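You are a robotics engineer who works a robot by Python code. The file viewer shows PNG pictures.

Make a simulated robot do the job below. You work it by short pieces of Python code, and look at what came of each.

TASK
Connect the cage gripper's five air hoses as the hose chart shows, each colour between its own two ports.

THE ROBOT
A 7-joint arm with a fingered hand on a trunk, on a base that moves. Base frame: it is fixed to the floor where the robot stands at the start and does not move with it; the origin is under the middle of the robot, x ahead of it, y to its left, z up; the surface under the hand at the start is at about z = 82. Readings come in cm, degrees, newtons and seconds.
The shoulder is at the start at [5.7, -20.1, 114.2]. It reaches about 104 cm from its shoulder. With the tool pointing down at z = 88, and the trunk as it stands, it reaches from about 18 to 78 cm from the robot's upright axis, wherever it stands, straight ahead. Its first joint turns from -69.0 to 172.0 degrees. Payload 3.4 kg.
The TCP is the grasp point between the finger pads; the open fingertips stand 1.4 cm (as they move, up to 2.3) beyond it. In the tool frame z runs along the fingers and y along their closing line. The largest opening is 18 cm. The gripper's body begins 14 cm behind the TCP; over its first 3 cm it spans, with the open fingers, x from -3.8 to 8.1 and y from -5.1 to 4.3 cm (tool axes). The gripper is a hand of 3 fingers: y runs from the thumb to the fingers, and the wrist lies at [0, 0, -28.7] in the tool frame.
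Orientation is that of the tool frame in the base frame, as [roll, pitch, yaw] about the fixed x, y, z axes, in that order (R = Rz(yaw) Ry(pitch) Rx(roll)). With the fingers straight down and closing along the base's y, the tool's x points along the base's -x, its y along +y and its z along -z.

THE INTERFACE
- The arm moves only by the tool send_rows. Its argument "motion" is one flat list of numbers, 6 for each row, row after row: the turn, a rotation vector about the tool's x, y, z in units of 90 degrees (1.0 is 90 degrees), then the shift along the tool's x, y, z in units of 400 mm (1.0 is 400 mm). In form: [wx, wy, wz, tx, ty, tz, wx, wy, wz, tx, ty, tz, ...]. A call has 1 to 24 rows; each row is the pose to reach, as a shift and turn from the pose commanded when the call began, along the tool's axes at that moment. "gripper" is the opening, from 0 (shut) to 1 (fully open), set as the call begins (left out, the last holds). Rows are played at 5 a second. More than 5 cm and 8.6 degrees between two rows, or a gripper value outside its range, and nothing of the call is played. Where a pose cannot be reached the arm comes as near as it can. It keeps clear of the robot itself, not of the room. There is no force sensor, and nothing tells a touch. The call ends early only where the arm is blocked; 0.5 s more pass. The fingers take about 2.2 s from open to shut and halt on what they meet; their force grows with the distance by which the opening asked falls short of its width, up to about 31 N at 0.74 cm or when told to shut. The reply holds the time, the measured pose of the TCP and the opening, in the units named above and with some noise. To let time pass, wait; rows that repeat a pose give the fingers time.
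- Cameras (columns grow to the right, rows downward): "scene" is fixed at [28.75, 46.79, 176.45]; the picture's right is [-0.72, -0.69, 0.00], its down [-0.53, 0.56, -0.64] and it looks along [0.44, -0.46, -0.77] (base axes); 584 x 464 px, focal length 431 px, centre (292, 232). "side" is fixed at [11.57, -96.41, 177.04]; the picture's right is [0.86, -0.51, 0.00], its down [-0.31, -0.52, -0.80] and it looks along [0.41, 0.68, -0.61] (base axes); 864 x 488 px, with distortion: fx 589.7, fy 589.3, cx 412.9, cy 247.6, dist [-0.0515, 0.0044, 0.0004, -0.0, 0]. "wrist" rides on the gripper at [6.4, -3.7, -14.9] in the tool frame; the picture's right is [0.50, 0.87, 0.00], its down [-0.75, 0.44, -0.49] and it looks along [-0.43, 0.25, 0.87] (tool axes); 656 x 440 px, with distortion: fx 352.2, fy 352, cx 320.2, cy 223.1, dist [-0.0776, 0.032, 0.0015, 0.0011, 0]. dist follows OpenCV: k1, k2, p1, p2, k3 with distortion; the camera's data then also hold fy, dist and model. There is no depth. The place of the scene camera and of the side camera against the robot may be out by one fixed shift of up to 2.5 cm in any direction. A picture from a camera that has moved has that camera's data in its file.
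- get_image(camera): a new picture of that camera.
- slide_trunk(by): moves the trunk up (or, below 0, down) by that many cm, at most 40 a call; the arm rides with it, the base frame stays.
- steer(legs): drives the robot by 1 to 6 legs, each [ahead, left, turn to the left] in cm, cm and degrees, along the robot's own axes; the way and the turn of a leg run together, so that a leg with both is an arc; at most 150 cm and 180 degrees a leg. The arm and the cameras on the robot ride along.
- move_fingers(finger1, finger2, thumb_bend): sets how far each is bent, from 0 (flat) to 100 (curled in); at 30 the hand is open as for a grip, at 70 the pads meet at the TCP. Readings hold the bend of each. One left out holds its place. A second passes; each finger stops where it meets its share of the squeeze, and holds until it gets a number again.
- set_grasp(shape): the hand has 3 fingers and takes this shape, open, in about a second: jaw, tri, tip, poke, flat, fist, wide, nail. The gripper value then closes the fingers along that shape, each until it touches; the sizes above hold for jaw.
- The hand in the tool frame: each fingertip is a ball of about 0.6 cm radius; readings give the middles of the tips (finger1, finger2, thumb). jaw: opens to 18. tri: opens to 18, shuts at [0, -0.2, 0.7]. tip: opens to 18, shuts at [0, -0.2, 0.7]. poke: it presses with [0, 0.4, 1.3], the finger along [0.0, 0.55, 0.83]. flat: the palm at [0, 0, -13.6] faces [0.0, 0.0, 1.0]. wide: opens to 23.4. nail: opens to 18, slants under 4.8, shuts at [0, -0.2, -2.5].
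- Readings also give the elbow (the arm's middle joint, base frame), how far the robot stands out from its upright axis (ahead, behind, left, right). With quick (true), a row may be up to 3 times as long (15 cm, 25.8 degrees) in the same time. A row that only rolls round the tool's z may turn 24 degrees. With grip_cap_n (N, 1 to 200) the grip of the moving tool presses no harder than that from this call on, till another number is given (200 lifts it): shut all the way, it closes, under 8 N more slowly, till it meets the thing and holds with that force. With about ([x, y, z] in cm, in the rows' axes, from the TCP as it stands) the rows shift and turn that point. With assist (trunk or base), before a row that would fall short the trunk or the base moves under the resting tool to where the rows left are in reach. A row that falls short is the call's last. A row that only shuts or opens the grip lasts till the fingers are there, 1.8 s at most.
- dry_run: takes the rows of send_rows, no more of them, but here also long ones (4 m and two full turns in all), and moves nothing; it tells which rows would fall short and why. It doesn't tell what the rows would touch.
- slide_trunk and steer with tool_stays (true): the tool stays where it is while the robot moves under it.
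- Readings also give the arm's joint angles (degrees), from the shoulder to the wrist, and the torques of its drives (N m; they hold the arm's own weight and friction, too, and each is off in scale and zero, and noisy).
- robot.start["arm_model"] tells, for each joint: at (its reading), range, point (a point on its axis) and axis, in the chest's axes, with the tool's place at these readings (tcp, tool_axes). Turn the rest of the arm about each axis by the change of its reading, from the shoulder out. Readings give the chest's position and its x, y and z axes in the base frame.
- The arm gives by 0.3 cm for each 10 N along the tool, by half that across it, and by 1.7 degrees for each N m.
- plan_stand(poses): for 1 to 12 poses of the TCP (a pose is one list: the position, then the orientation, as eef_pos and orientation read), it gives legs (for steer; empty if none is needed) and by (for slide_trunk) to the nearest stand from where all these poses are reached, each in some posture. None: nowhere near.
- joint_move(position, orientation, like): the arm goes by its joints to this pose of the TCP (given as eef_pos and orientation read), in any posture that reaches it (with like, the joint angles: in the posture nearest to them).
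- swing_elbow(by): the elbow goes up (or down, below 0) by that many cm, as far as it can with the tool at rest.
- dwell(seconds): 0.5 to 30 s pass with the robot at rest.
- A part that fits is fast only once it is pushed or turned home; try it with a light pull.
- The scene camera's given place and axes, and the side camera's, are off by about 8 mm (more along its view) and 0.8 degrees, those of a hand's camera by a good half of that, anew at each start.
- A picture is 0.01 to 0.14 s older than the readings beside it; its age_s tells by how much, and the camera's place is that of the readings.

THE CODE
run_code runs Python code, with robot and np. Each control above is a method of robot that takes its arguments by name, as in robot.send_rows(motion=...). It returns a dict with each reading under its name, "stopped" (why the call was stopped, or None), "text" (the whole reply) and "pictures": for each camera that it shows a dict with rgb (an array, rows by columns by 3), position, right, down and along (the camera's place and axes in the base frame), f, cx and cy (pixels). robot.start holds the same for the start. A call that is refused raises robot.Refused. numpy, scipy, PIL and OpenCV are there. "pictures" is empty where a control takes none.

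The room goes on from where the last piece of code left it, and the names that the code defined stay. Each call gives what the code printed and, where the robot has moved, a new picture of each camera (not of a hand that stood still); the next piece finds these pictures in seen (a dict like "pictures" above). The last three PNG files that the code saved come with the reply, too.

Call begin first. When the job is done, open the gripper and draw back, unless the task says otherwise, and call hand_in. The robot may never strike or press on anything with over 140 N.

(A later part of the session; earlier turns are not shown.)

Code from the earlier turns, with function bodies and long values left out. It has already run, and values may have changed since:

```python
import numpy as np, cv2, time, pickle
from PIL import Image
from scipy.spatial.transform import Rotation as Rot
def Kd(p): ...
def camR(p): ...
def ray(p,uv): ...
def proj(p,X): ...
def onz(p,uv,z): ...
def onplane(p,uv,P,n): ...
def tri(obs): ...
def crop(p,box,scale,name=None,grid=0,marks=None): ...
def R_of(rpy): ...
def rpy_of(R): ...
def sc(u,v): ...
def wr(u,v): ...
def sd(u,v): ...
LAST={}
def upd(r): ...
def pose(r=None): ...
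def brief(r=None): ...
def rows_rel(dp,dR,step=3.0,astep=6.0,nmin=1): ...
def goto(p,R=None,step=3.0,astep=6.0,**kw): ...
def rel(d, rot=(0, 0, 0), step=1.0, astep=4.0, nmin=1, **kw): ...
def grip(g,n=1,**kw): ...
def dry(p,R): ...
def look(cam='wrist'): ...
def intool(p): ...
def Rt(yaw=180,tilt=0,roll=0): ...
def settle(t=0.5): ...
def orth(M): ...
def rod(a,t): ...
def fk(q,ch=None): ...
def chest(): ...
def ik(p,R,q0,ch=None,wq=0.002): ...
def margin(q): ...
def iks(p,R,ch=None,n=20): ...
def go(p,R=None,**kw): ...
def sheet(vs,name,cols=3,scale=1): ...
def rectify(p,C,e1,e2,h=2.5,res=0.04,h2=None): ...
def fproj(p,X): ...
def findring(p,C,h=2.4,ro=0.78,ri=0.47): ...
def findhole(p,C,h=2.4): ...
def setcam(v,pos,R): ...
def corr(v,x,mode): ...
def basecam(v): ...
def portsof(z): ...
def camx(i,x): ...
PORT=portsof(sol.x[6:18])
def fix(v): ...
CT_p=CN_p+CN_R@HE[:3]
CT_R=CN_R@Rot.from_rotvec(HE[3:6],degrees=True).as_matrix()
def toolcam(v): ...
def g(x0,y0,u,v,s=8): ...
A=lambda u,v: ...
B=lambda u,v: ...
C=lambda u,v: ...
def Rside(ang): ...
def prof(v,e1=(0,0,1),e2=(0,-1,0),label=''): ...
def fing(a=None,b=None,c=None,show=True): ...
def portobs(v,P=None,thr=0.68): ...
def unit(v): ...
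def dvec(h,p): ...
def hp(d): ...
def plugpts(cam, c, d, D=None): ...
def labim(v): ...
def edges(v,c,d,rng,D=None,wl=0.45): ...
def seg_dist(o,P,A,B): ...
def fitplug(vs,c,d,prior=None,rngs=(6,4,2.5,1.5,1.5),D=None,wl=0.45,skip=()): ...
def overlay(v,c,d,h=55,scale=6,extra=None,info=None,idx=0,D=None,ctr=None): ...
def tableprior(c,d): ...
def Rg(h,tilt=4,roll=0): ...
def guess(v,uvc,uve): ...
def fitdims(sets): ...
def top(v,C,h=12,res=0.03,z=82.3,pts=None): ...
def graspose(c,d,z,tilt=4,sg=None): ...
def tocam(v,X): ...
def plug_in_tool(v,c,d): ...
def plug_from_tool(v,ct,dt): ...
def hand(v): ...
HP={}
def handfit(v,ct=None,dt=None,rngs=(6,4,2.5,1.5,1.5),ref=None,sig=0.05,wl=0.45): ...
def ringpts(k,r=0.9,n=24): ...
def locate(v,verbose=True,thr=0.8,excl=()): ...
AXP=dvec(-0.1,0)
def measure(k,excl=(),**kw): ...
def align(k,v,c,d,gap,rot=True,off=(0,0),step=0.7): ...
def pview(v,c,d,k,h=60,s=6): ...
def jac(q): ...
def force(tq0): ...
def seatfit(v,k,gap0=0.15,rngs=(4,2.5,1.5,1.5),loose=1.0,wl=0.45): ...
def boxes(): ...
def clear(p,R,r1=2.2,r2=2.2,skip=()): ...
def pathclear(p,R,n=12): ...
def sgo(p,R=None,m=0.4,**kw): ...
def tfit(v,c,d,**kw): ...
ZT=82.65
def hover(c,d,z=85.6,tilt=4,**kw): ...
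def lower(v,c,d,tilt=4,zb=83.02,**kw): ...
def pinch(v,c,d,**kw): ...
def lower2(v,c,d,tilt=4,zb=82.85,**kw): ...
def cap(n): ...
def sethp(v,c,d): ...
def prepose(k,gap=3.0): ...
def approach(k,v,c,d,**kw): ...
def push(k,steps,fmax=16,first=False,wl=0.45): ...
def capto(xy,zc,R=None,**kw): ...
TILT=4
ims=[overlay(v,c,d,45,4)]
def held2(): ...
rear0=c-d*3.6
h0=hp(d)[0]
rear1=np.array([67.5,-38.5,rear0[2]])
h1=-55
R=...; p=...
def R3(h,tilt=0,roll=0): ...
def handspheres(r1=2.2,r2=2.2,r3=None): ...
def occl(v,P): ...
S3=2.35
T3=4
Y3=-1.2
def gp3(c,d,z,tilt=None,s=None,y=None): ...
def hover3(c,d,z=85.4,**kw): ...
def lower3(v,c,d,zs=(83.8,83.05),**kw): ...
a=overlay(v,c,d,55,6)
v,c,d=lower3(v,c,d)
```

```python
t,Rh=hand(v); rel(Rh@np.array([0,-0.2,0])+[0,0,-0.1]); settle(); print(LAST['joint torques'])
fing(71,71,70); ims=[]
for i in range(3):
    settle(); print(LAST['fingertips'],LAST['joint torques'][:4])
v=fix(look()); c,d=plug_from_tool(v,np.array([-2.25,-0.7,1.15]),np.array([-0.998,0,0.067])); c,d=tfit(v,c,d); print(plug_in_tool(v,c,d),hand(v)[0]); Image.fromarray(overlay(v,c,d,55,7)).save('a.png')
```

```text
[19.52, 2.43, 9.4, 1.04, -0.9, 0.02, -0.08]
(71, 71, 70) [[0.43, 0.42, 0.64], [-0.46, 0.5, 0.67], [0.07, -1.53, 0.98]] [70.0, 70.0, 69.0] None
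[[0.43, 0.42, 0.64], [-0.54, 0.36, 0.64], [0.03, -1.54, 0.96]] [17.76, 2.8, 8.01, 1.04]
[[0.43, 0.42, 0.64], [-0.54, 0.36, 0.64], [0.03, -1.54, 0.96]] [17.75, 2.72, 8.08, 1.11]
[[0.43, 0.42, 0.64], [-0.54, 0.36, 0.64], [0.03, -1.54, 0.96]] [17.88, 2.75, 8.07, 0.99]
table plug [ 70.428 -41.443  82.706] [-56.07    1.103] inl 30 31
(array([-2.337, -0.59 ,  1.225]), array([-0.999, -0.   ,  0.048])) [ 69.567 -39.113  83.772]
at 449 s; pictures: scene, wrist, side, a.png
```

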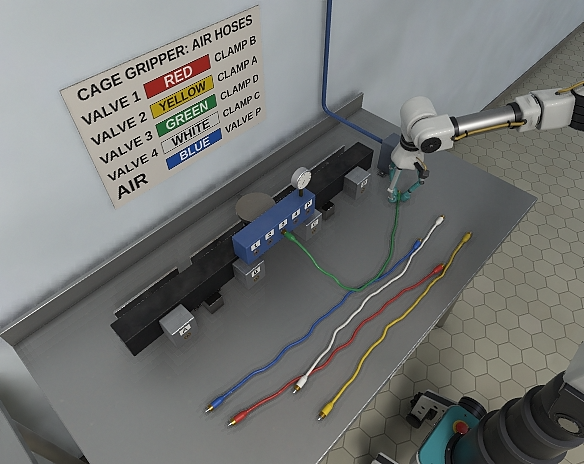

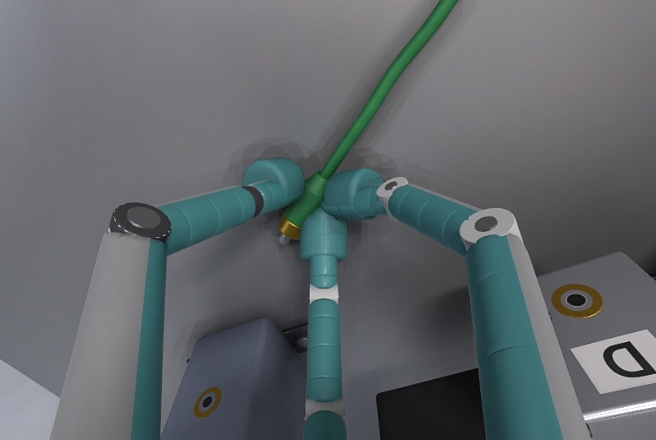

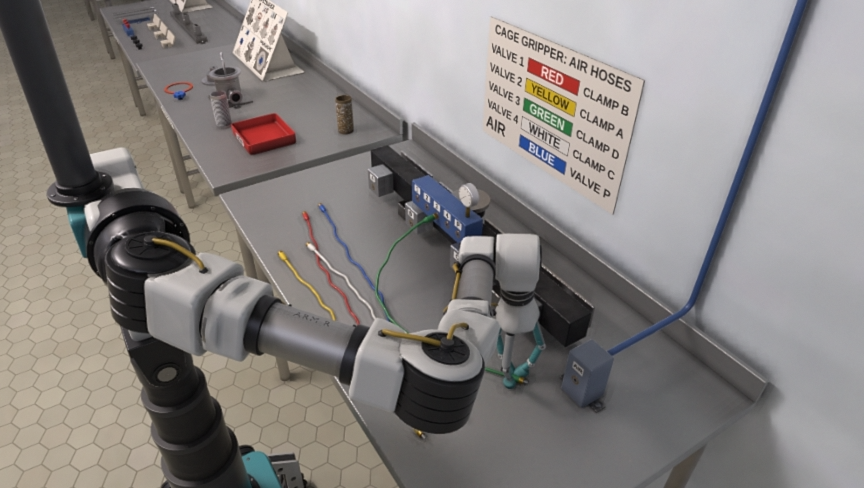

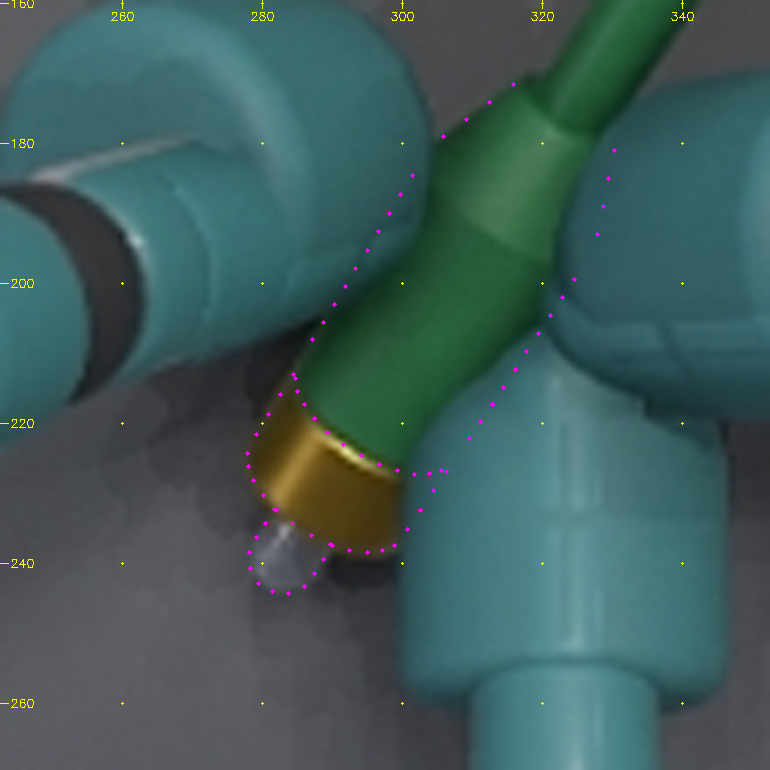

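```python
class Halt(Exception): pass
def held3():
    tp=np.array(LAST['fingertips']); return 1.6<tp[:2,1].mean()-tp[2,1]<2.6
def sethp3(v,c,d):
    ct,dt=plug_in_tool(v,c,d); g=ct+dt*(0-ct[0])/dt[0]; HP.update(c=ct,d=dt,ref=g); print('  grip in tool',ct,dt,'pivot',g)
def handfit(v,rngs=(5,3.5,2.5,1.5,1.5),sig=0.06,wl=0.45,minin=18):
    if not held3(): raise Halt('grip lost '+str(LAST['fingertips']))
    ref=HP['ref']; c,d=plug_from_tool(v,HP['c'],HP['d']); tp=v['tips']; ym=(tp[:2,1].mean()+tp[2,1])/2
    def prior(c,d):
        a,b=plug_in_tool(v,c,d); g=a+b*(0-a[0])/b[0]
        return np.array([(g[1]-ym)/0.12,(g[2]-ref[2])/sig])
    c,d,info=fitplug([v],c,d,prior,rngs=rngs,skip=('nip',),wl=wl)
    ct,dt=plug_in_tool(v,c,d)
    print('in hand c',np.round(ct,2),'yaw/tilt %.1f %.1f'%(np.degrees(np.arctan2(dt[1],-dt[0])),np.degrees(np.arcsin(dt[2]))),'| world',np.round(c,2),'hp',np.round(hp(d),1),'inl',info['inl'],info['n'],'tips',tp.ravel())
    HP['last']=(v,c,d)
    if info['inl']<minin or np.degrees(np.arccos(min(1,dt@HP['d'])))>12: raise Halt('poor fit')
    HP.update(c=ct,d=dt); return c,d
def Rfor(h):
    dt=HP['d']; return R3(h-np.degrees(np.arctan2(dt[1],-dt[0])),np.degrees(np.arcsin(dt[2])))
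def carry(cpos,h,ims=None,step=1.5,**kw):
    R=Rfor(h)
    if not sgo(np.array(cpos)-R@HP['c'],R,step=step,astep=4): raise Halt('move')
    v=fix(look()); c,d=handfit(v,**kw)
    if ims is not None: ims.append(overlay(v,c,d,45,4))
    return v,c,d
sethp3(v,c,d); ims=[]
try:
    carry(c+[0,0,0.6],-56,ims,0.3); carry(c+[0,0,2.5],-56,ims,0.5); carry([70,-38,86.5],-40,ims); carry([70.5,-34,87.5],-20,ims); carry([71.5,-30.35,87.5],0,ims)
    settle(); v,c,d=measure('D'); ims.append(pview(v,c,d,'D',45,4))
except Halt as e: print('HALT',e)
sheet(ims,'a.png',3)
```

```text
grip in tool [-2.337 -0.59   1.225] [-0.999 -0.     0.048] pivot [ 0.    -0.59   1.112]
in hand c [-2.33 -0.67  1.19] yaw/tilt -0.5 2.1 | world [ 70.26 -41.42  83.27] hp [-56.6   0.7] inl 31 32 tips [ 0.43  0.42  0.64 -0.54  0.36  0.64  0.03 -1.54  0.96]
in hand c [-2.34 -0.65  1.21] yaw/tilt -0.1 2.3 | world [ 70.62 -41.6   85.23] hp [-55.1  -0.1] inl 31 31 tips [ 0.43  0.42  0.64 -0.54  0.36  0.64  0.03 -1.54  0.96]
in hand c [-2.34 -0.66  1.19] yaw/tilt -0.1 1.9 | world [ 69.99 -37.98  86.51] hp [-40.    0.6] inl 31 32 tips [ 0.43  0.42  0.64 -0.54  0.36  0.64  0.03 -1.54  0.96]
in hand c [-2.34 -0.65  1.18] yaw/tilt 0.4 1.6 | world [ 70.56 -34.19  87.51] hp [-19.7   0.6] inl 31 31 tips [ 0.44  0.35  0.6  -0.54  0.36  0.64  0.03 -1.54  0.96]
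in hand c [-2.34 -0.66  1.15] yaw/tilt 0.3 1.1 | world [ 71.71 -30.24  87.37] hp [0.1 0.6] inl 33 33 tips [ 0.44  0.35  0.6  -0.48  0.32  0.56  0.02 -1.7   1.08]
locate ['D'] [-0.008  0.03  -0.001  0.012  0.004  0.012] res [0.01 0.  ]
in hand c [-2.33 -0.66  1.14] yaw/tilt 0.2 0.8 | world [ 71.7  -30.21  87.38] hp [0.  0.9] inl 31 31 tips [ 0.44  0.35  0.6  -0.48  0.32  0.56  0.02 -1.7   1.08]
  port D collar gap 4.15 tip off y,z [ 0.141 -0.12 ] collar off [ 0.141 -0.132] hp [0.025 0.877]
at 457 s; pictures: scene, wrist, side, a.png
```

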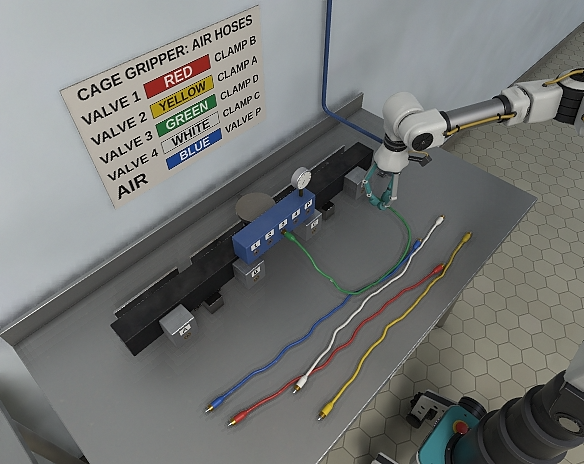

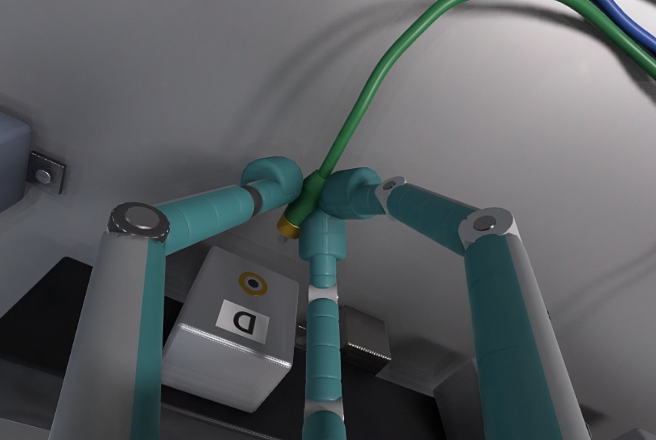

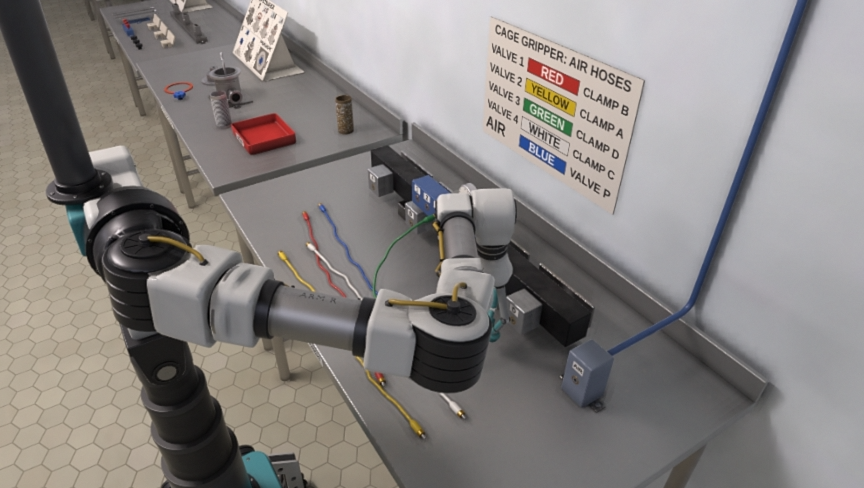

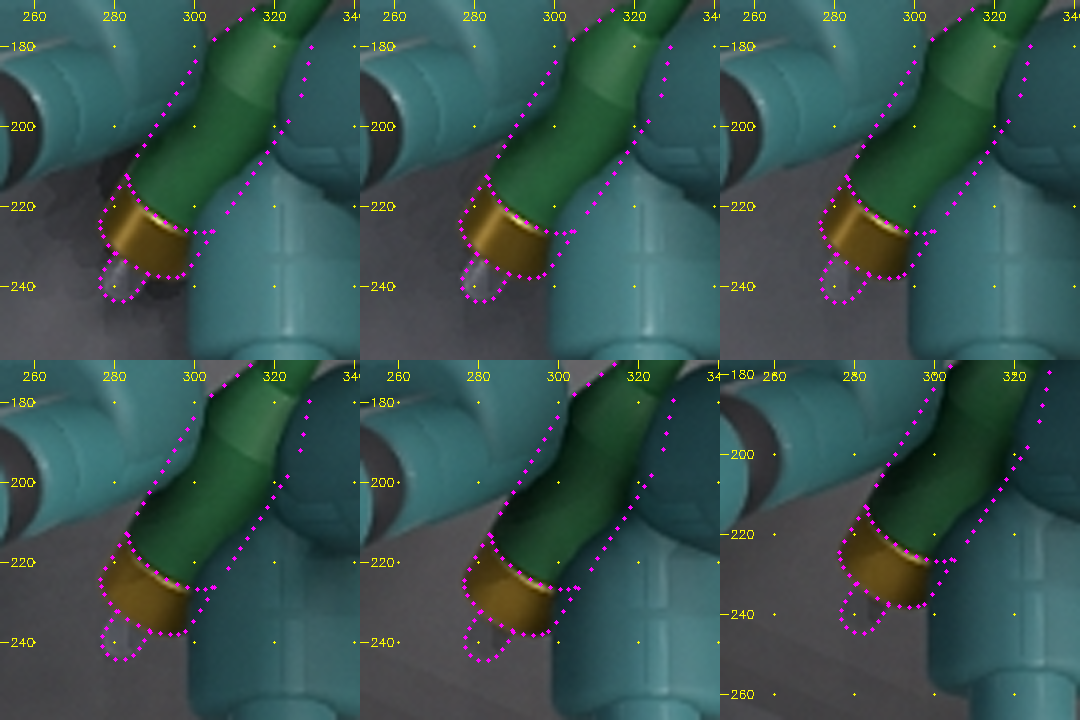

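```python
def Rins(roll,extra=0):
    return Rot.from_euler('y',-extra,degrees=True).as_matrix()@Rot.from_euler('x',roll,degrees=True).as_matrix()@Rfor(0)
for roll in (30,0,-20,-30,-40,-50,-60):
    for ex in (0,5):
        R=Rins(roll,ex); p=PORT['D']-AXP*0.39-R@HP['c']; print(roll,ex,clear(p,R),dry(p,R).split('\n')[0][:40])
```

```text
30 0 [(-0.47, 'clampD', 20), (4.23, 'beam', 24), (6.68, 'air', 43)] every row is in reach
30 5 [(-0.08, 'clampD', 20), (4.83, 'beam', 23), (6.88, 'air', 43)] every row is in reach
0 0 [(-0.55, 'clampD', 21), (4.05, 'beam', 24), (10.94, 'air', 42)] every row is in reach
0 5 [(-0.32, 'clampD', 21), (4.68, 'beam', 24), (11.08, 'air', 42)] every row is in reach
-20 0 [(-0.33, 'clampD', 20), (3.49, 'beam', 26), (6.11, 'gauge', 50)] every row is in reach
-20 5 [(-0.13, 'clampD', 20), (4.13, 'beam', 26), (7.11, 'gauge', 50)] every row is in reach
-30 0 [(-0.12, 'clampD', 19), (2.01, 'gauge', 50), (3.15, 'beam', 26)] every row is in reach
-30 5 [(-0.08, 'clampD', 19), (3.39, 'gauge', 50), (3.71, 'beam', 26)] every row is in reach
-40 0 [(-0.62, 'gauge', 50), (-0.12, 'clampD', 19), (3.1, 'valve', 48)] every row is in reach
-40 5 [(-0.12, 'clampD', 19), (1.16, 'gauge', 50), (3.53, 'beam', 26)] every row is in reach
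-50 0 [(-0.74, 'gauge', 50), (-0.12, 'clampD', 19), (0.92, 'valve', 50)] every row is in reach
-50 5 [(-0.15, 'clampD', 19), (0.77, 'gauge', 50), (1.66, 'valve', 48)] every row is in reach
-60 0 [(-1.59, 'valve', 50), (-0.74, 'gauge', 50), (-0.12, 'clampD', 19)] every row is in reach
-60 5 [(-0.55, 'valve', 50), (-0.18, 'clampD', 19), (0.42, 'gauge', 50)] every row is in reach
at 457 s; pictures: scene, wrist, side
```

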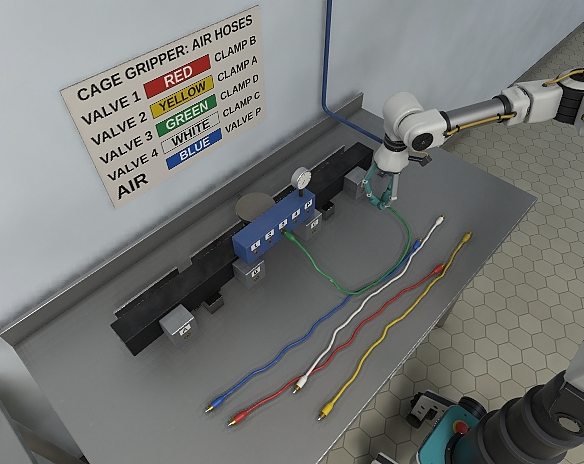

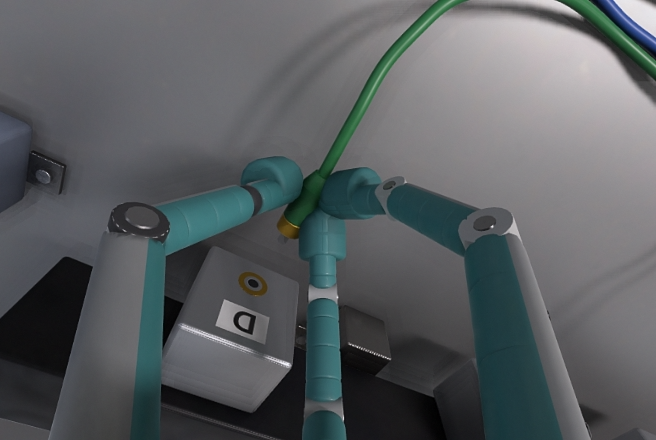

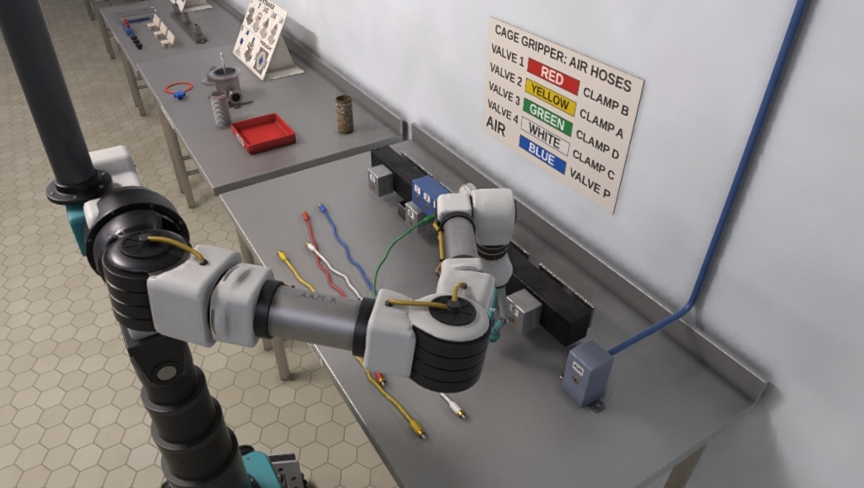

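```python
v=HP['last'][0]; tc=toolcam(v)
n=np.array([0.5,-0.866,0]); rr=np.array([.866,.5,0])
for nm,uv in (('joint',(392,184)),('knuckle',(486,223)),('joint r1.77',(412,173)),('knuckle r1.77',(510,216))):
    for off in (0.62,0.7):
        X=onplane(tc,uv,n*off,n); print(nm,off,'r %.2f z %.2f'%(X@rr,X[2]))
for uv in ((138,221),(122,214)): print('thumb kn',onplane(tc,uv,[0.7,0,0],[1,0,0]))
C_,r_=handspheres()
o=crop(v,(200,120,520,440),3)
for p_,rad in zip(C_,r_):
    if p_[2]>-9:
        u=fproj(tc,p_)[0]; cv2.circle(o,(int((u[0]-200)*3),int((u[1]-120)*3)),int(3*352*rad/np.dot(p_-CT_p,CT_R[:,2])),(255,0,255),1)
Image.fromarray(o).save('a.png')
```

```text
joint 0.62 r 3.48 z -2.12
joint 0.7 r 3.49 z -2.28
knuckle 0.62 r 5.27 z -6.76
knuckle 0.7 r 5.25 z -6.86
joint r1.77 0.62 r 4.34 z -2.05
joint r1.77 0.7 r 4.34 z -2.22
knuckle r1.77 0.62 r 5.85 z -6.91
knuckle r1.77 0.7 r 5.82 z -7.01
thumb kn [ 0.7   -5.761 -7.144]
thumb kn [ 0.7   -6.169 -7.15 ]
at 457 s; pictures: a.png
```

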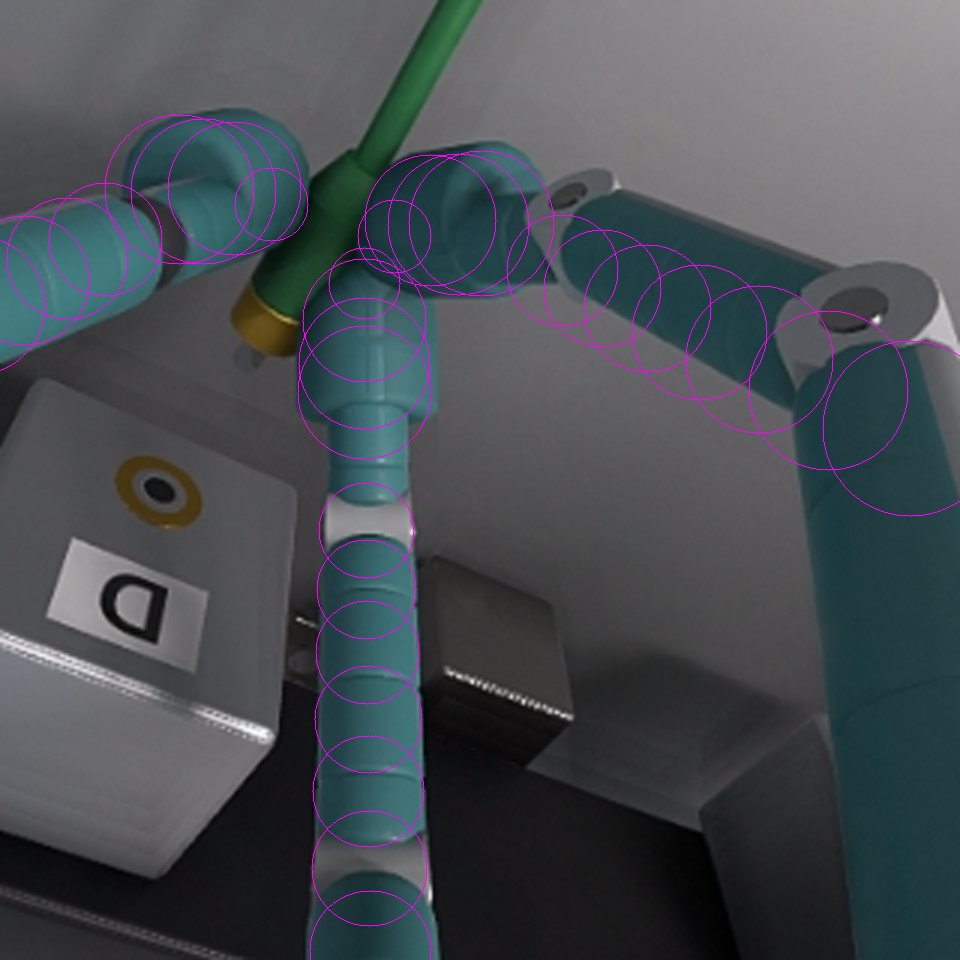

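```python
def handspheres(r1=None,r2=None,r3=None):
    S=[]; z=np.array([0,0,1.]); tp=np.array(LAST['fingertips'])
    for j,(e,r) in enumerate(((np.array([.866,.5,0]),np.hypot(*tp[0,:2])),(np.array([-.866,.5,0]),np.hypot(*tp[1,:2])),(np.array([0,-1.,0]),np.hypot(*tp[2,:2])))):
        if r>10:
            for f in np.linspace(0,1,9): S.append((e*(3.2*(1-f)+(r+.5)*f)+z*(-14.5*(1-f)-2*f),1.3))
            continue
        kn=5.3+0.47*(r-0.6); dj=(3.5+0.72*(r-0.6)) if j<2 else 3.0+0.8*(r-0.7); zj=-2.15 if j<2 else -2.7
        S+=[(e*r+z*.72,.6),(e*(r+.65)+z*.7,1.05),(e*(r+1.1)+z*0.25,1.1),(e*(r+1.55)-z*.1,1.1)]
        for f in np.linspace(0,1,7): S.append((e*(dj*(1-f)+kn*f)+z*(zj*(1-f)-6.9*f),.65+.15*f))
        for f in np.linspace(0.2,1,5): S.append((e*(kn*(1-f)+3.2*f)+z*(-6.9*(1-f)-14.5*f),.85))
    S+=[(np.array([0,0,-18.]),5.2),(np.array([7,-4.1,-16.]),2.5),(np.array([0,0,-27.]),6)]
    return np.array([s[0] for s in S]),np.array([s[1] for s in S])
handfit3=handfit
ims=[]
try:
    v,c,d=carry([70.5,-35,86],-15,ims); v,c,d=carry([70.5,-37,83.6],-22,ims); v,c,d=carry([70.5,-37,82.72],-22,ims,0.4)
    fing(69,69,64); fing(68,68,59); settle(); v=fix(look()); c,d=tfit(v,c,d); ims.append(overlay(v,c,d,45,4))
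    rel([0,0,6],step=1.5); fing(63,63,0); settle(1)
except Halt as e: print('HALT',e)
sheet(ims,'a.png',4)
```

```text
in hand c [-2.34 -0.67  1.15] yaw/tilt -0.0 0.9 | world [ 70.34 -35.06  86.06] hp [-15.4  -0.3] inl 32 33 tips [ 0.44  0.35  0.6  -0.48  0.32  0.56  0.02 -1.7   1.08]
in hand c [-2.35 -0.68  1.16] yaw/tilt -0.6 1.1 | world [ 70.54 -37.04  83.55] hp [-22.4  -0.1] inl 33 33 tips [ 0.44  0.35  0.6  -0.48  0.32  0.56  0.02 -1.7   1.08]
in hand c [-2.35 -0.68  1.15] yaw/tilt -0.5 0.9 | world [ 70.53 -36.92  82.73] hp [-22.3   0.1] inl 31 32 tips [ 0.44  0.35  0.6  -0.48  0.32  0.56  0.02 -1.7   1.08]
(69, 69, 64) [[0.69, 0.45, 0.7], [-0.87, 0.42, 0.74], [0.03, -2.17, 0.77]] [69.0, 69.0, 64.0] None
(68, 68, 59) [[1.0, 0.54, 0.72], [-0.96, 0.56, 0.67], [0.0, -3.14, 0.64]] [68.0, 68.0, 59.0] None
table plug [ 70.733 -36.838  82.643] [-21.917  -0.059] inl 10 12
(63, 63, 0) [[1.86, 1.08, 0.68], [-1.92, 1.15, 0.65], [0.02, -11.99, -0.49]] [63.0, 63.0, 31.0] None
at 467 s; pictures: scene, wrist, side, a.png
```

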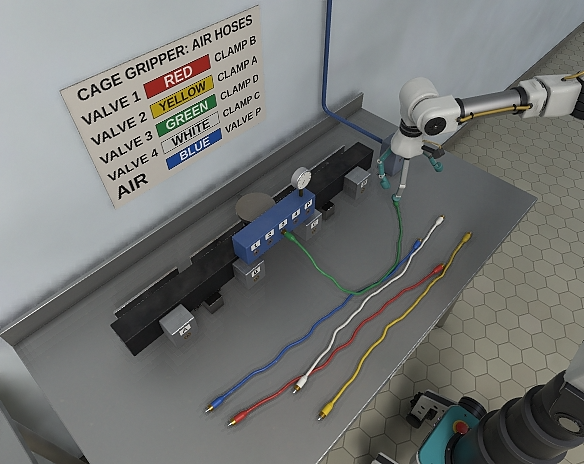

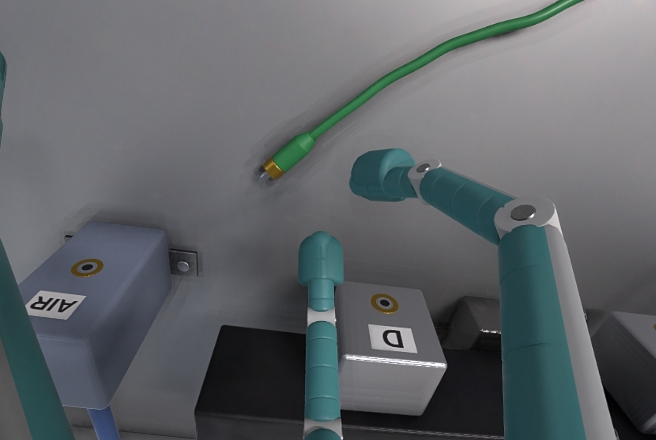

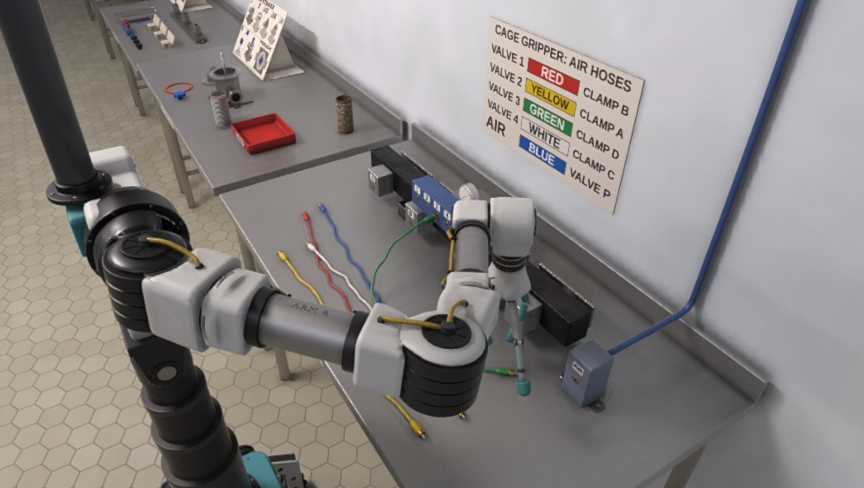

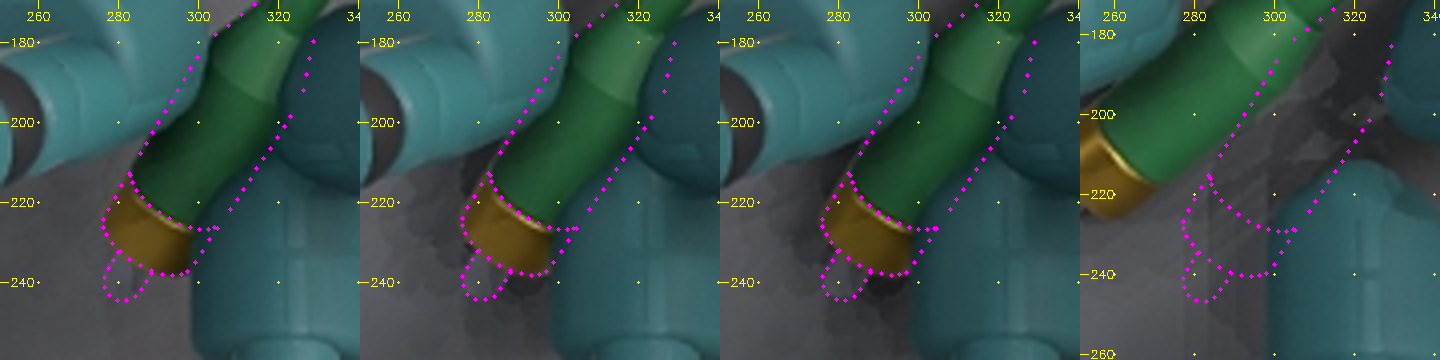

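```python
def handfit(v,rngs=(5,3.5,2.5,1.5,1.5),sig=0.06,wl=0.45,minin=20):
    if not held2(): raise Halt('grip lost '+str(LAST['fingertips']))
    ref=HP['ref']; c,d=plug_from_tool(v,HP['c'],HP['d']); tp=v['tips']; xm=tp[:2,0].mean(); ym=tp[:2,1].mean()
    def prior(c,d):
        a,b=plug_in_tool(v,c,d); g=a+b*(ym-a[1])/b[1]
        return np.array([(g[0]-xm)/0.1,(g[2]-ref[2])/sig])
    c,d,info=fitplug([v],c,d,prior,rngs=rngs,skip=('nip',),wl=wl)
    ct,dt=plug_in_tool(v,c,d); g=ct+dt*(ym-ct[1])/dt[1]
    print('t',LAST['t'],'in hand c',np.round(ct,2),'piv',np.round(g[[0,2]],2),'yaw/tilt %.1f %.1f'%(np.degrees(np.arctan2(-dt[0],dt[1])),np.degrees(np.arcsin(dt[2]))),'| world',np.round(c,2),'hp',np.round(hp(d),1),'inl',info['inl'],info['n'],'tips',tp[:2].ravel())
    HP['last']=(v,c,d)
    if info['inl']<minin or np.degrees(np.arccos(min(1,dt@HP['d'])))>10: raise Halt('poor fit')
    HP.update(c=ct,d=dt); return c,d
def Rfor(h):
    dt=HP['d']; return Rg(h-np.degrees(np.arctan2(dt[0],dt[1])),np.degrees(np.arcsin(dt[2])))
v=fix(look()); c,d=guess(v,(270,171),(312,135)); c,d=tfit(v,c,d)
SG=2.25; TILT=7
def pick(c,d,zb=82.98,**kw):
    p,R=graspose(c,d,83.0,TILT); print('clear',clear(p,R))
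    v,c,d=hover(c,d,tilt=TILT,**kw)
    v,c,d=lower(v,c,d,tilt=TILT,zb=zb,**kw); return v,c,d
def close2(v,c,d,**kw):
    fing(70,70); settle(); print(LAST['fingertips'][:2],LAST['joint torques'][:4])
    if not held2(): raise Halt('no grip')
    v=fix(look()); c,d=tfit(v,c-d*0.3,d,**kw); sethp(v,c,d); return v,c,d
ims=[]
try:
    assert sgo((66,-36,91),Rg(hp(d)[0],TILT))
    v,c,d=pick(c,d); ims.append(overlay(v,c,d,45,4))
    v,c,d=close2(v,c,d); ims.append(overlay(v,c,d,45,4)); h=hp(d)[0]
    carry(c+[0,0,0.6],h,ims,0.3); carry(c+[0,0,2.5],h,ims,0.5); carry([71.2,-35,86.5],h*0.6,ims,1); carry([71.8,-32.5,87.5],h*0.3,ims,1); carry([72.8,-30.35,87.5],0,ims,1)
    settle(); v,c,d=measure('D'); ims.append(pview(v,c,d,'D',45,4))
except Halt as e: print('HALT',e)
sheet(ims,'a.png',4)
```

```text
table plug [ 69.924 -38.685  82.674] [-40.991  -0.459] inl 60 60
clear [(2.49, 'clampD', 10), (7.85, 'beam', 10), (9.56, 'air', 19)]
table plug [ 69.933 -38.811  82.712] [-41.063   0.005] inl 45 45
table plug [ 69.912 -38.746  82.728] [-41.148   0.007] inl 60 60
  in tool (array([-0.049,  2.893,  2.046]), array([-0.002,  0.993,  0.121])) tcp [ 67.592 -36.661  84.41 ] [18.46, 3.09, 9.54, 1.64] [[1.86, 1.08, 0.68], [-1.92, 1.15, 0.65]]
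table plug [ 69.973 -38.8    82.766] [-41.192   0.084] inl 60 60
  in tool (array([0.035, 3.002, 1.191]), array([-0.004,  0.993,  0.12 ])) tcp [ 67.59  -36.778  83.584] [18.75, 2.81, 9.34, 1.76] [[1.86, 1.08, 0.68], [-1.92, 1.15, 0.65]]
(70, 70, None) [[0.97, 0.41, 0.96], [-0.98, 0.34, 1.01], [-0.1, -13.8, -1.48]] [68.0, 67.0, 0.0] None
[[0.97, 0.41, 0.96], [-0.98, 0.34, 1.01]] [17.24, 2.82, 8.27, 1.1]
table plug [ 69.696 -38.65   82.712] [-39.85    0.684] inl 39 39
  pinch in tool [0.028 2.735 1.259] [0.019 0.994 0.11 ] pivot [-0.016  0.375  0.998] s 2.36
t 479.5 in hand c [0.02 2.75 1.31] piv [-0.    1.06] yaw/tilt -0.5 6.3 | world [ 69.9  -38.79  83.06] hp [-40.5   0. ] inl 38 38 tips [ 1.03  0.47  0.96 -1.14  0.5   0.93]
t 480.9 in hand c [0.04 2.75 1.25] piv [0.01 1.04] yaw/tilt -0.6 5.2 | world [ 69.69 -38.62  85.4 ] hp [-40.    1.1] inl 41 41 tips [ 1.03  0.47  0.96 -1.14  0.5   0.93]
t 482.4 in hand c [0.08 2.77 1.22] piv [0.02 1.05] yaw/tilt -1.5 4.3 | world [ 71.38 -35.2   86.57] hp [-23.1   0.8] inl 39 41 tips [ 1.03  0.47  0.96 -1.    0.46  1.02]
t 483.8 in hand c [0.11 2.78 1.21] piv [0.02 1.04] yaw/tilt -2.1 4.2 | world [ 71.94 -32.53  87.56] hp [-11.3   0.6] inl 35 35 tips [ 0.99  0.6   0.93 -1.    0.46  1.02]
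t 484.9 in hand c [0.11 2.78 1.2 ] piv [0.03 1.05] yaw/tilt -2.0 3.8 | world [ 72.98 -30.41  87.36] hp [0.1 0.1] inl 38 39 tips [ 0.99  0.6   0.93 -1.    0.46  1.02]
locate ['AIR'] [ 0.003  0.006 -0.009  0.009  0.001  0.004] res [ 0. -0.]
t 485.4 in hand c [0.1  2.78 1.21] piv [0.03 1.06] yaw/tilt -1.8 3.9 | world [ 72.98 -30.42  87.34] hp [-0.2  0. ] inl 39 39 tips [ 0.99  0.6   0.93 -1.    0.46  1.02]
  port D collar gap 2.86 tip off y,z [-0.071 -0.171] collar off [-0.068 -0.172] hp [-0.226  0.026]
at 486 s; pictures: scene, wrist, side, a.png
```

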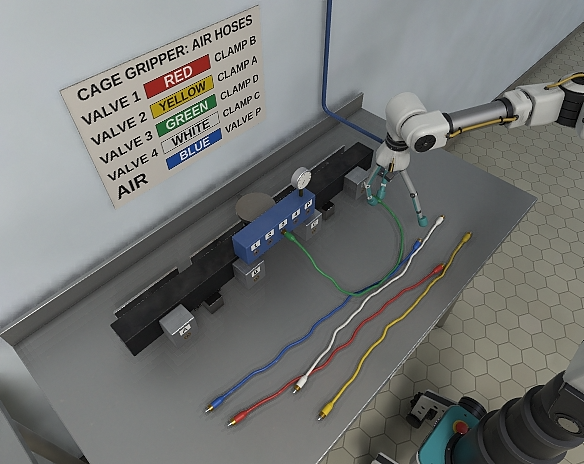

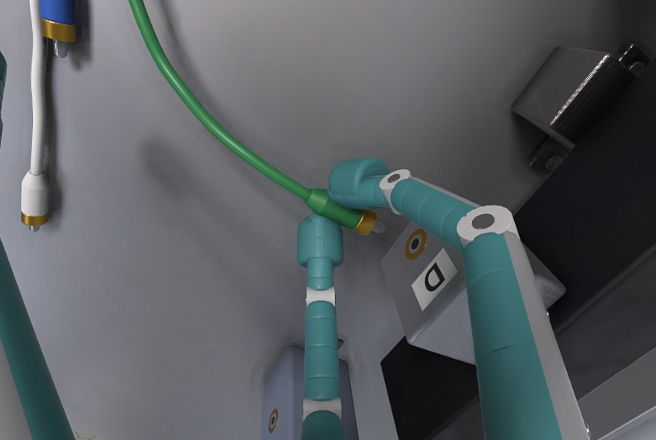

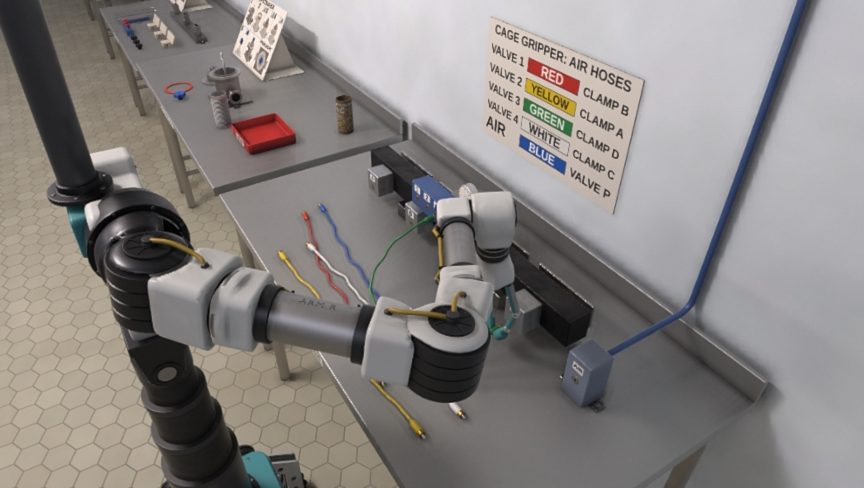

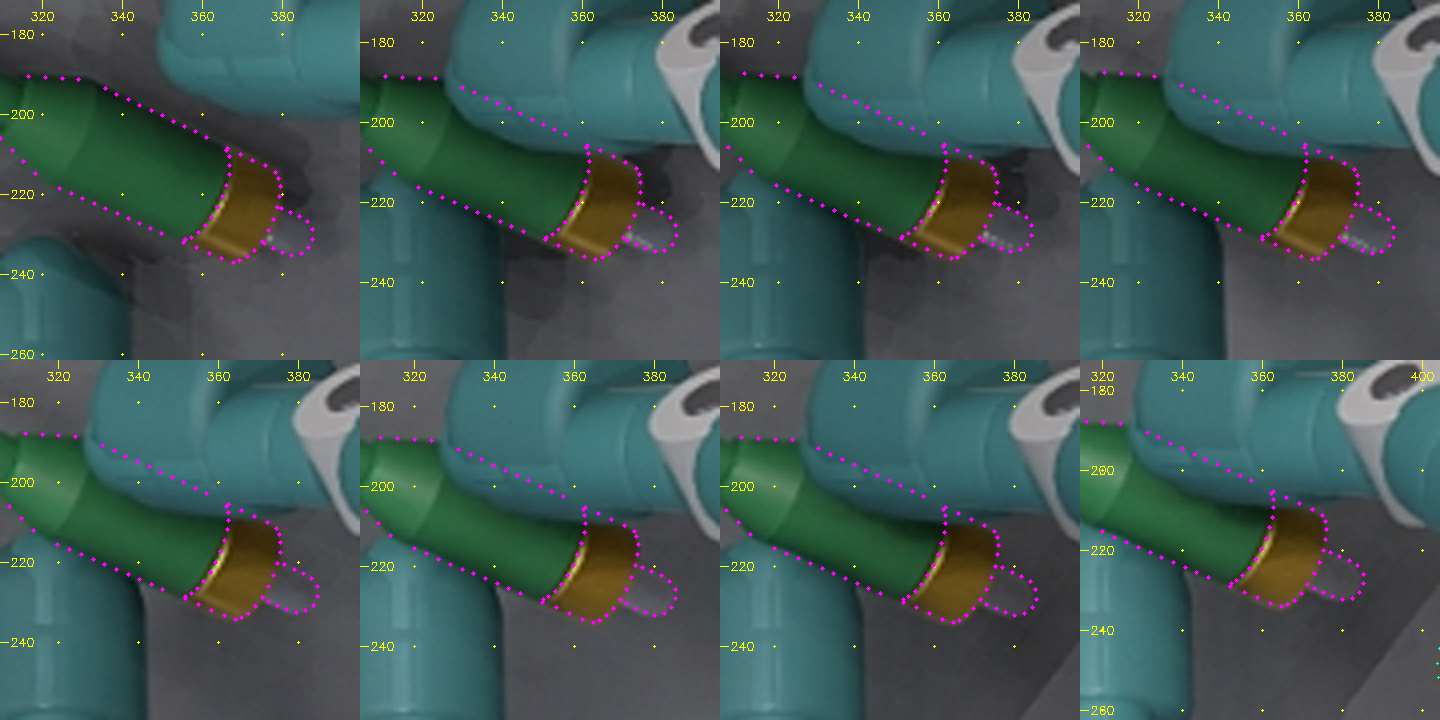

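```python
ims=[]
try:
    v,c,d=approach('D',v,c,d); ims.append(pview(v,c,d,'D',45,4))
    ims+=push('D',[0.3,0.15,0.15,0.15,0.2,0.25],first=True)
except Halt as e: print('HALT',e)
sheet(ims,'a.png',4)
```

```text
move [0.963 0.065 0.173] rot [0.    0.026 0.126]
locate [] [0. 0. 0. 0. 0. 0.] res []
t 486.9 in hand c [0.08 2.78 1.2 ] piv [0.04 1.05] yaw/tilt -1.0 3.7 | world [ 74.01 -30.41  87.55] hp [-1.   0.2] inl 41 41 tips [ 0.93  0.52  0.99 -1.    0.46  1.02]
  port D collar gap 1.83 tip off y,z [-0.068  0.036] collar off [-0.055  0.033] hp [-0.952  0.188]
  move [ 0.434  0.069 -0.036] rot [0. 0. 0.]
locate ['D'] [-0.01   0.022 -0.016  0.012  0.008  0.003] res [ 0.   -0.01]
t 488.1 in hand c [0.08 2.78 1.2 ] piv [0.03 1.06] yaw/tilt -1.4 3.5 | world [ 74.3  -30.24  87.48] hp [-0.6  0.4] inl 35 37 tips [ 0.93  0.52  0.99 -1.    0.46  1.02]
  port D collar gap 1.54 tip off y,z [ 0.101 -0.032] collar off [ 0.109 -0.038] hp [-0.601  0.398]
  move [ 0.194 -0.1    0.032] rot [0. 0. 0.]
locate [] [0. 0. 0. 0. 0. 0.] res []
t 489.2 in hand c [0.07 2.78 1.2 ] piv [0.02 1.06] yaw/tilt -1.1 3.5 | world [ 74.56 -30.41  87.52] hp [-0.9  0.4] inl 34 35 tips [ 0.93  0.52  0.99 -1.    0.46  1.02]
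  port D collar gap 1.28 tip off y,z [-0.073  0.011] collar off [-0.061  0.006] hp [-0.892  0.394]
x 0.30 gap 0.95 off [-0.02 -0.03] hp [0.  1.8] inl 20 F [-0.3 -0.2  0.5] tips [ 0.93  0.52  0.99 -1.    0.46  1.02] s 2.31
x 0.45 gap 0.97 off [-0.01 -0.02] hp [0.2 2.8] inl 23 F [ 0.9 -0.2 -0.1] tips [ 0.98  0.5   0.95 -1.    0.46  1.02] s 2.31
x 0.60 gap 0.84 off [ 0.   -0.05] hp [-0.5  3.1] inl 19 F [ 2.7  0.3 -0.3] tips [ 0.96  0.38  0.88 -1.    0.46  1.02] s 2.32
x 0.75 gap 0.78 off [-0.02 -0.03] hp [0.  2.2] inl 19 F [3.3 0.2 0.4] tips [ 0.96  0.38  0.88 -0.99  0.55  0.92] s 2.25
x 0.95 gap 0.59 off [-0.14 -0.01] hp [-0.4  1.5] inl 17 F [4.9 0.2 0.4] tips [ 0.95  0.21  0.83 -0.95  0.37  0.91] s 2.33
x 1.20 gap 0.57 off [-0.02 -0.02] hp [-0.4  1.9] inl 18 F [6.1 0.3 0.4] tips [ 0.94  0.28  0.9  -0.93  0.38  0.87] s 2.19
at 496 s; pictures: scene, wrist, side, a.png
```

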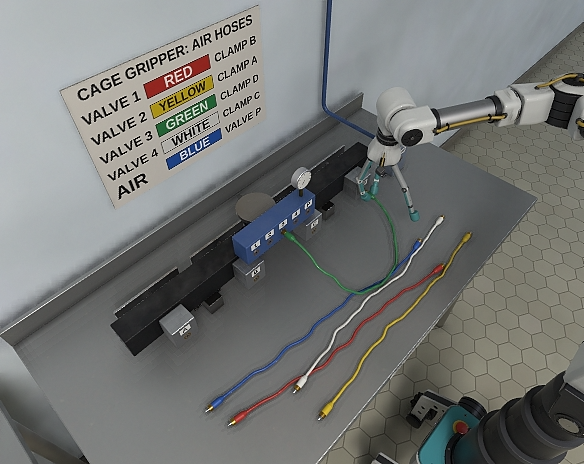

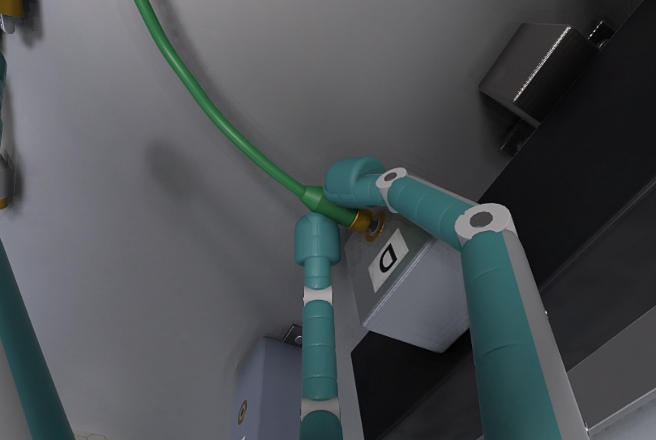

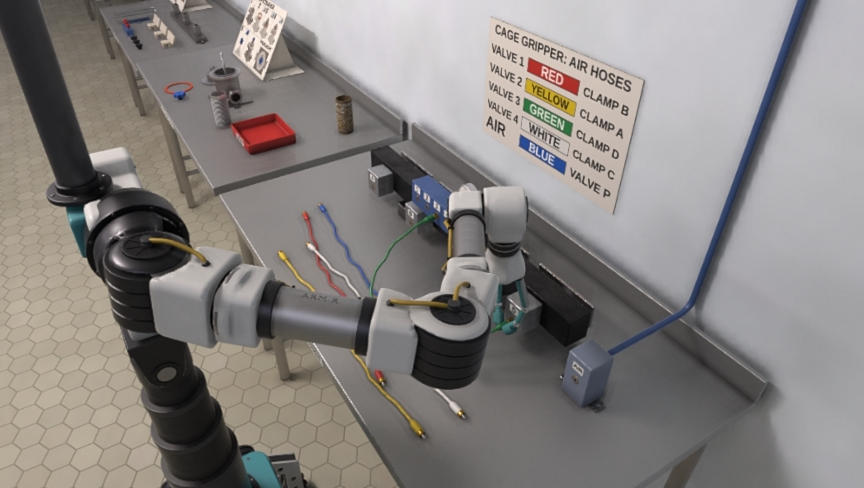

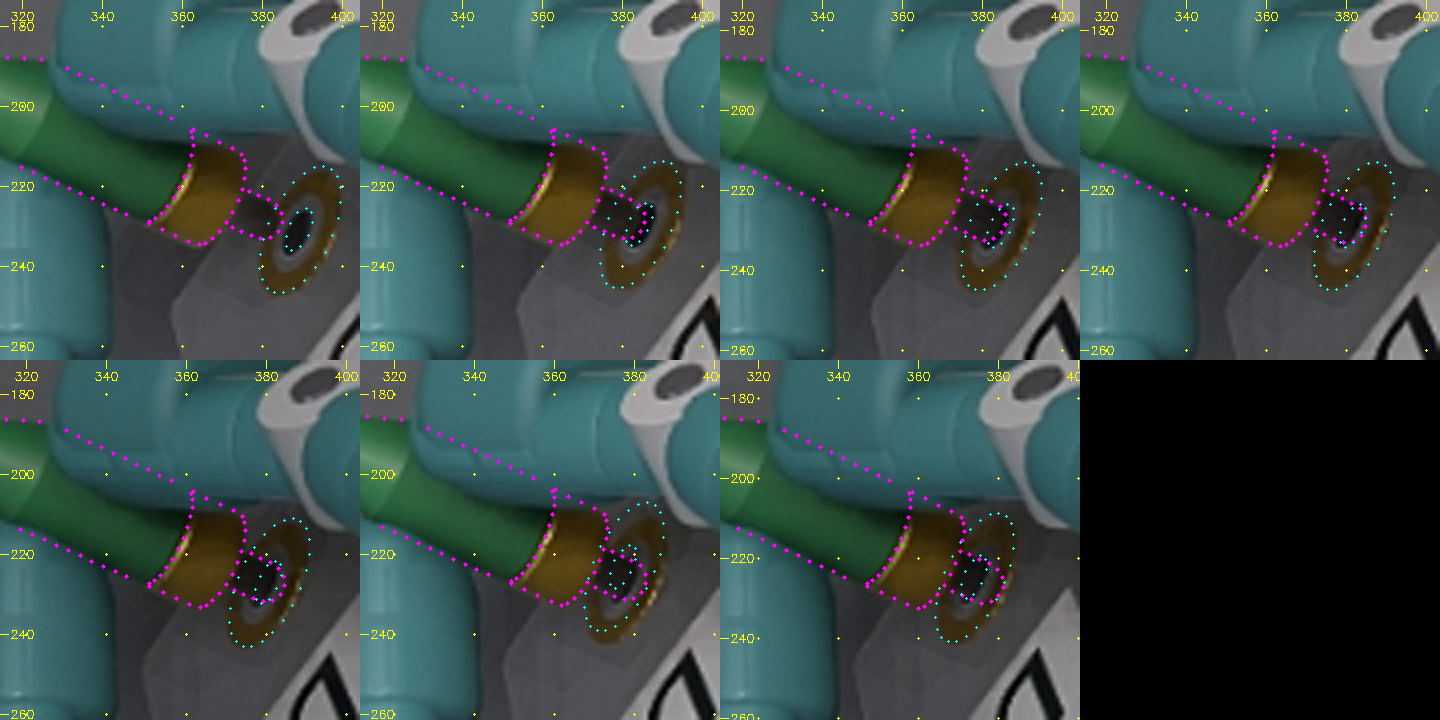

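```python
ims=push('D',[0.3,0.3,0.25,0.25,0.2,0.2],fmax=17)
sheet(ims,'a.png',3,1.3)
```

```text
x 1.50 gap 0.54 off [ 0.04 -0.02] hp [-0.8  2.1] inl 18 F [7.6 0.5 0.5] tips [ 0.85  0.06  0.89 -1.06  0.15  0.89] s 2.28
x 1.80 gap 0.49 off [ 0.05 -0.05] hp [-0.1  3.5] inl 19 F [9.4 0.5 0.2] tips [ 0.92  0.04  0.77 -1.    0.12  0.87] s 2.10
x 2.05 gap 0.49 off [-0.03 -0.05] hp [-0.5  5.7] inl 16 F [ 8.   0.6 -0. ] tips [ 0.9  -0.09  0.79 -0.83 -0.01  0.85] s 1.92
x 2.30 gap 0.52 off [-0.09 -0.04] hp [-1.   5.5] inl 15 F [10.6  0.8 -0.8] tips [ 0.79 -0.22  0.7  -0.92 -0.09  0.81] s 1.91
x 2.50 gap 0.45 off [ 0.05 -0.07] hp [0.1 6. ] inl 18 F [11.7  0.5 -1.2] tips [ 0.88 -0.32  0.75 -0.97 -0.2   0.82] s 1.82
x 2.70 gap 0.44 off [-0.04 -0.06] hp [-0.5  6.1] inl 17 F [12.5  1.2  0.2] tips [ 0.82 -0.35  0.82 -1.07 -0.21  0.89] s 1.76
at 503 s; pictures: scene, wrist, side, a.png
```

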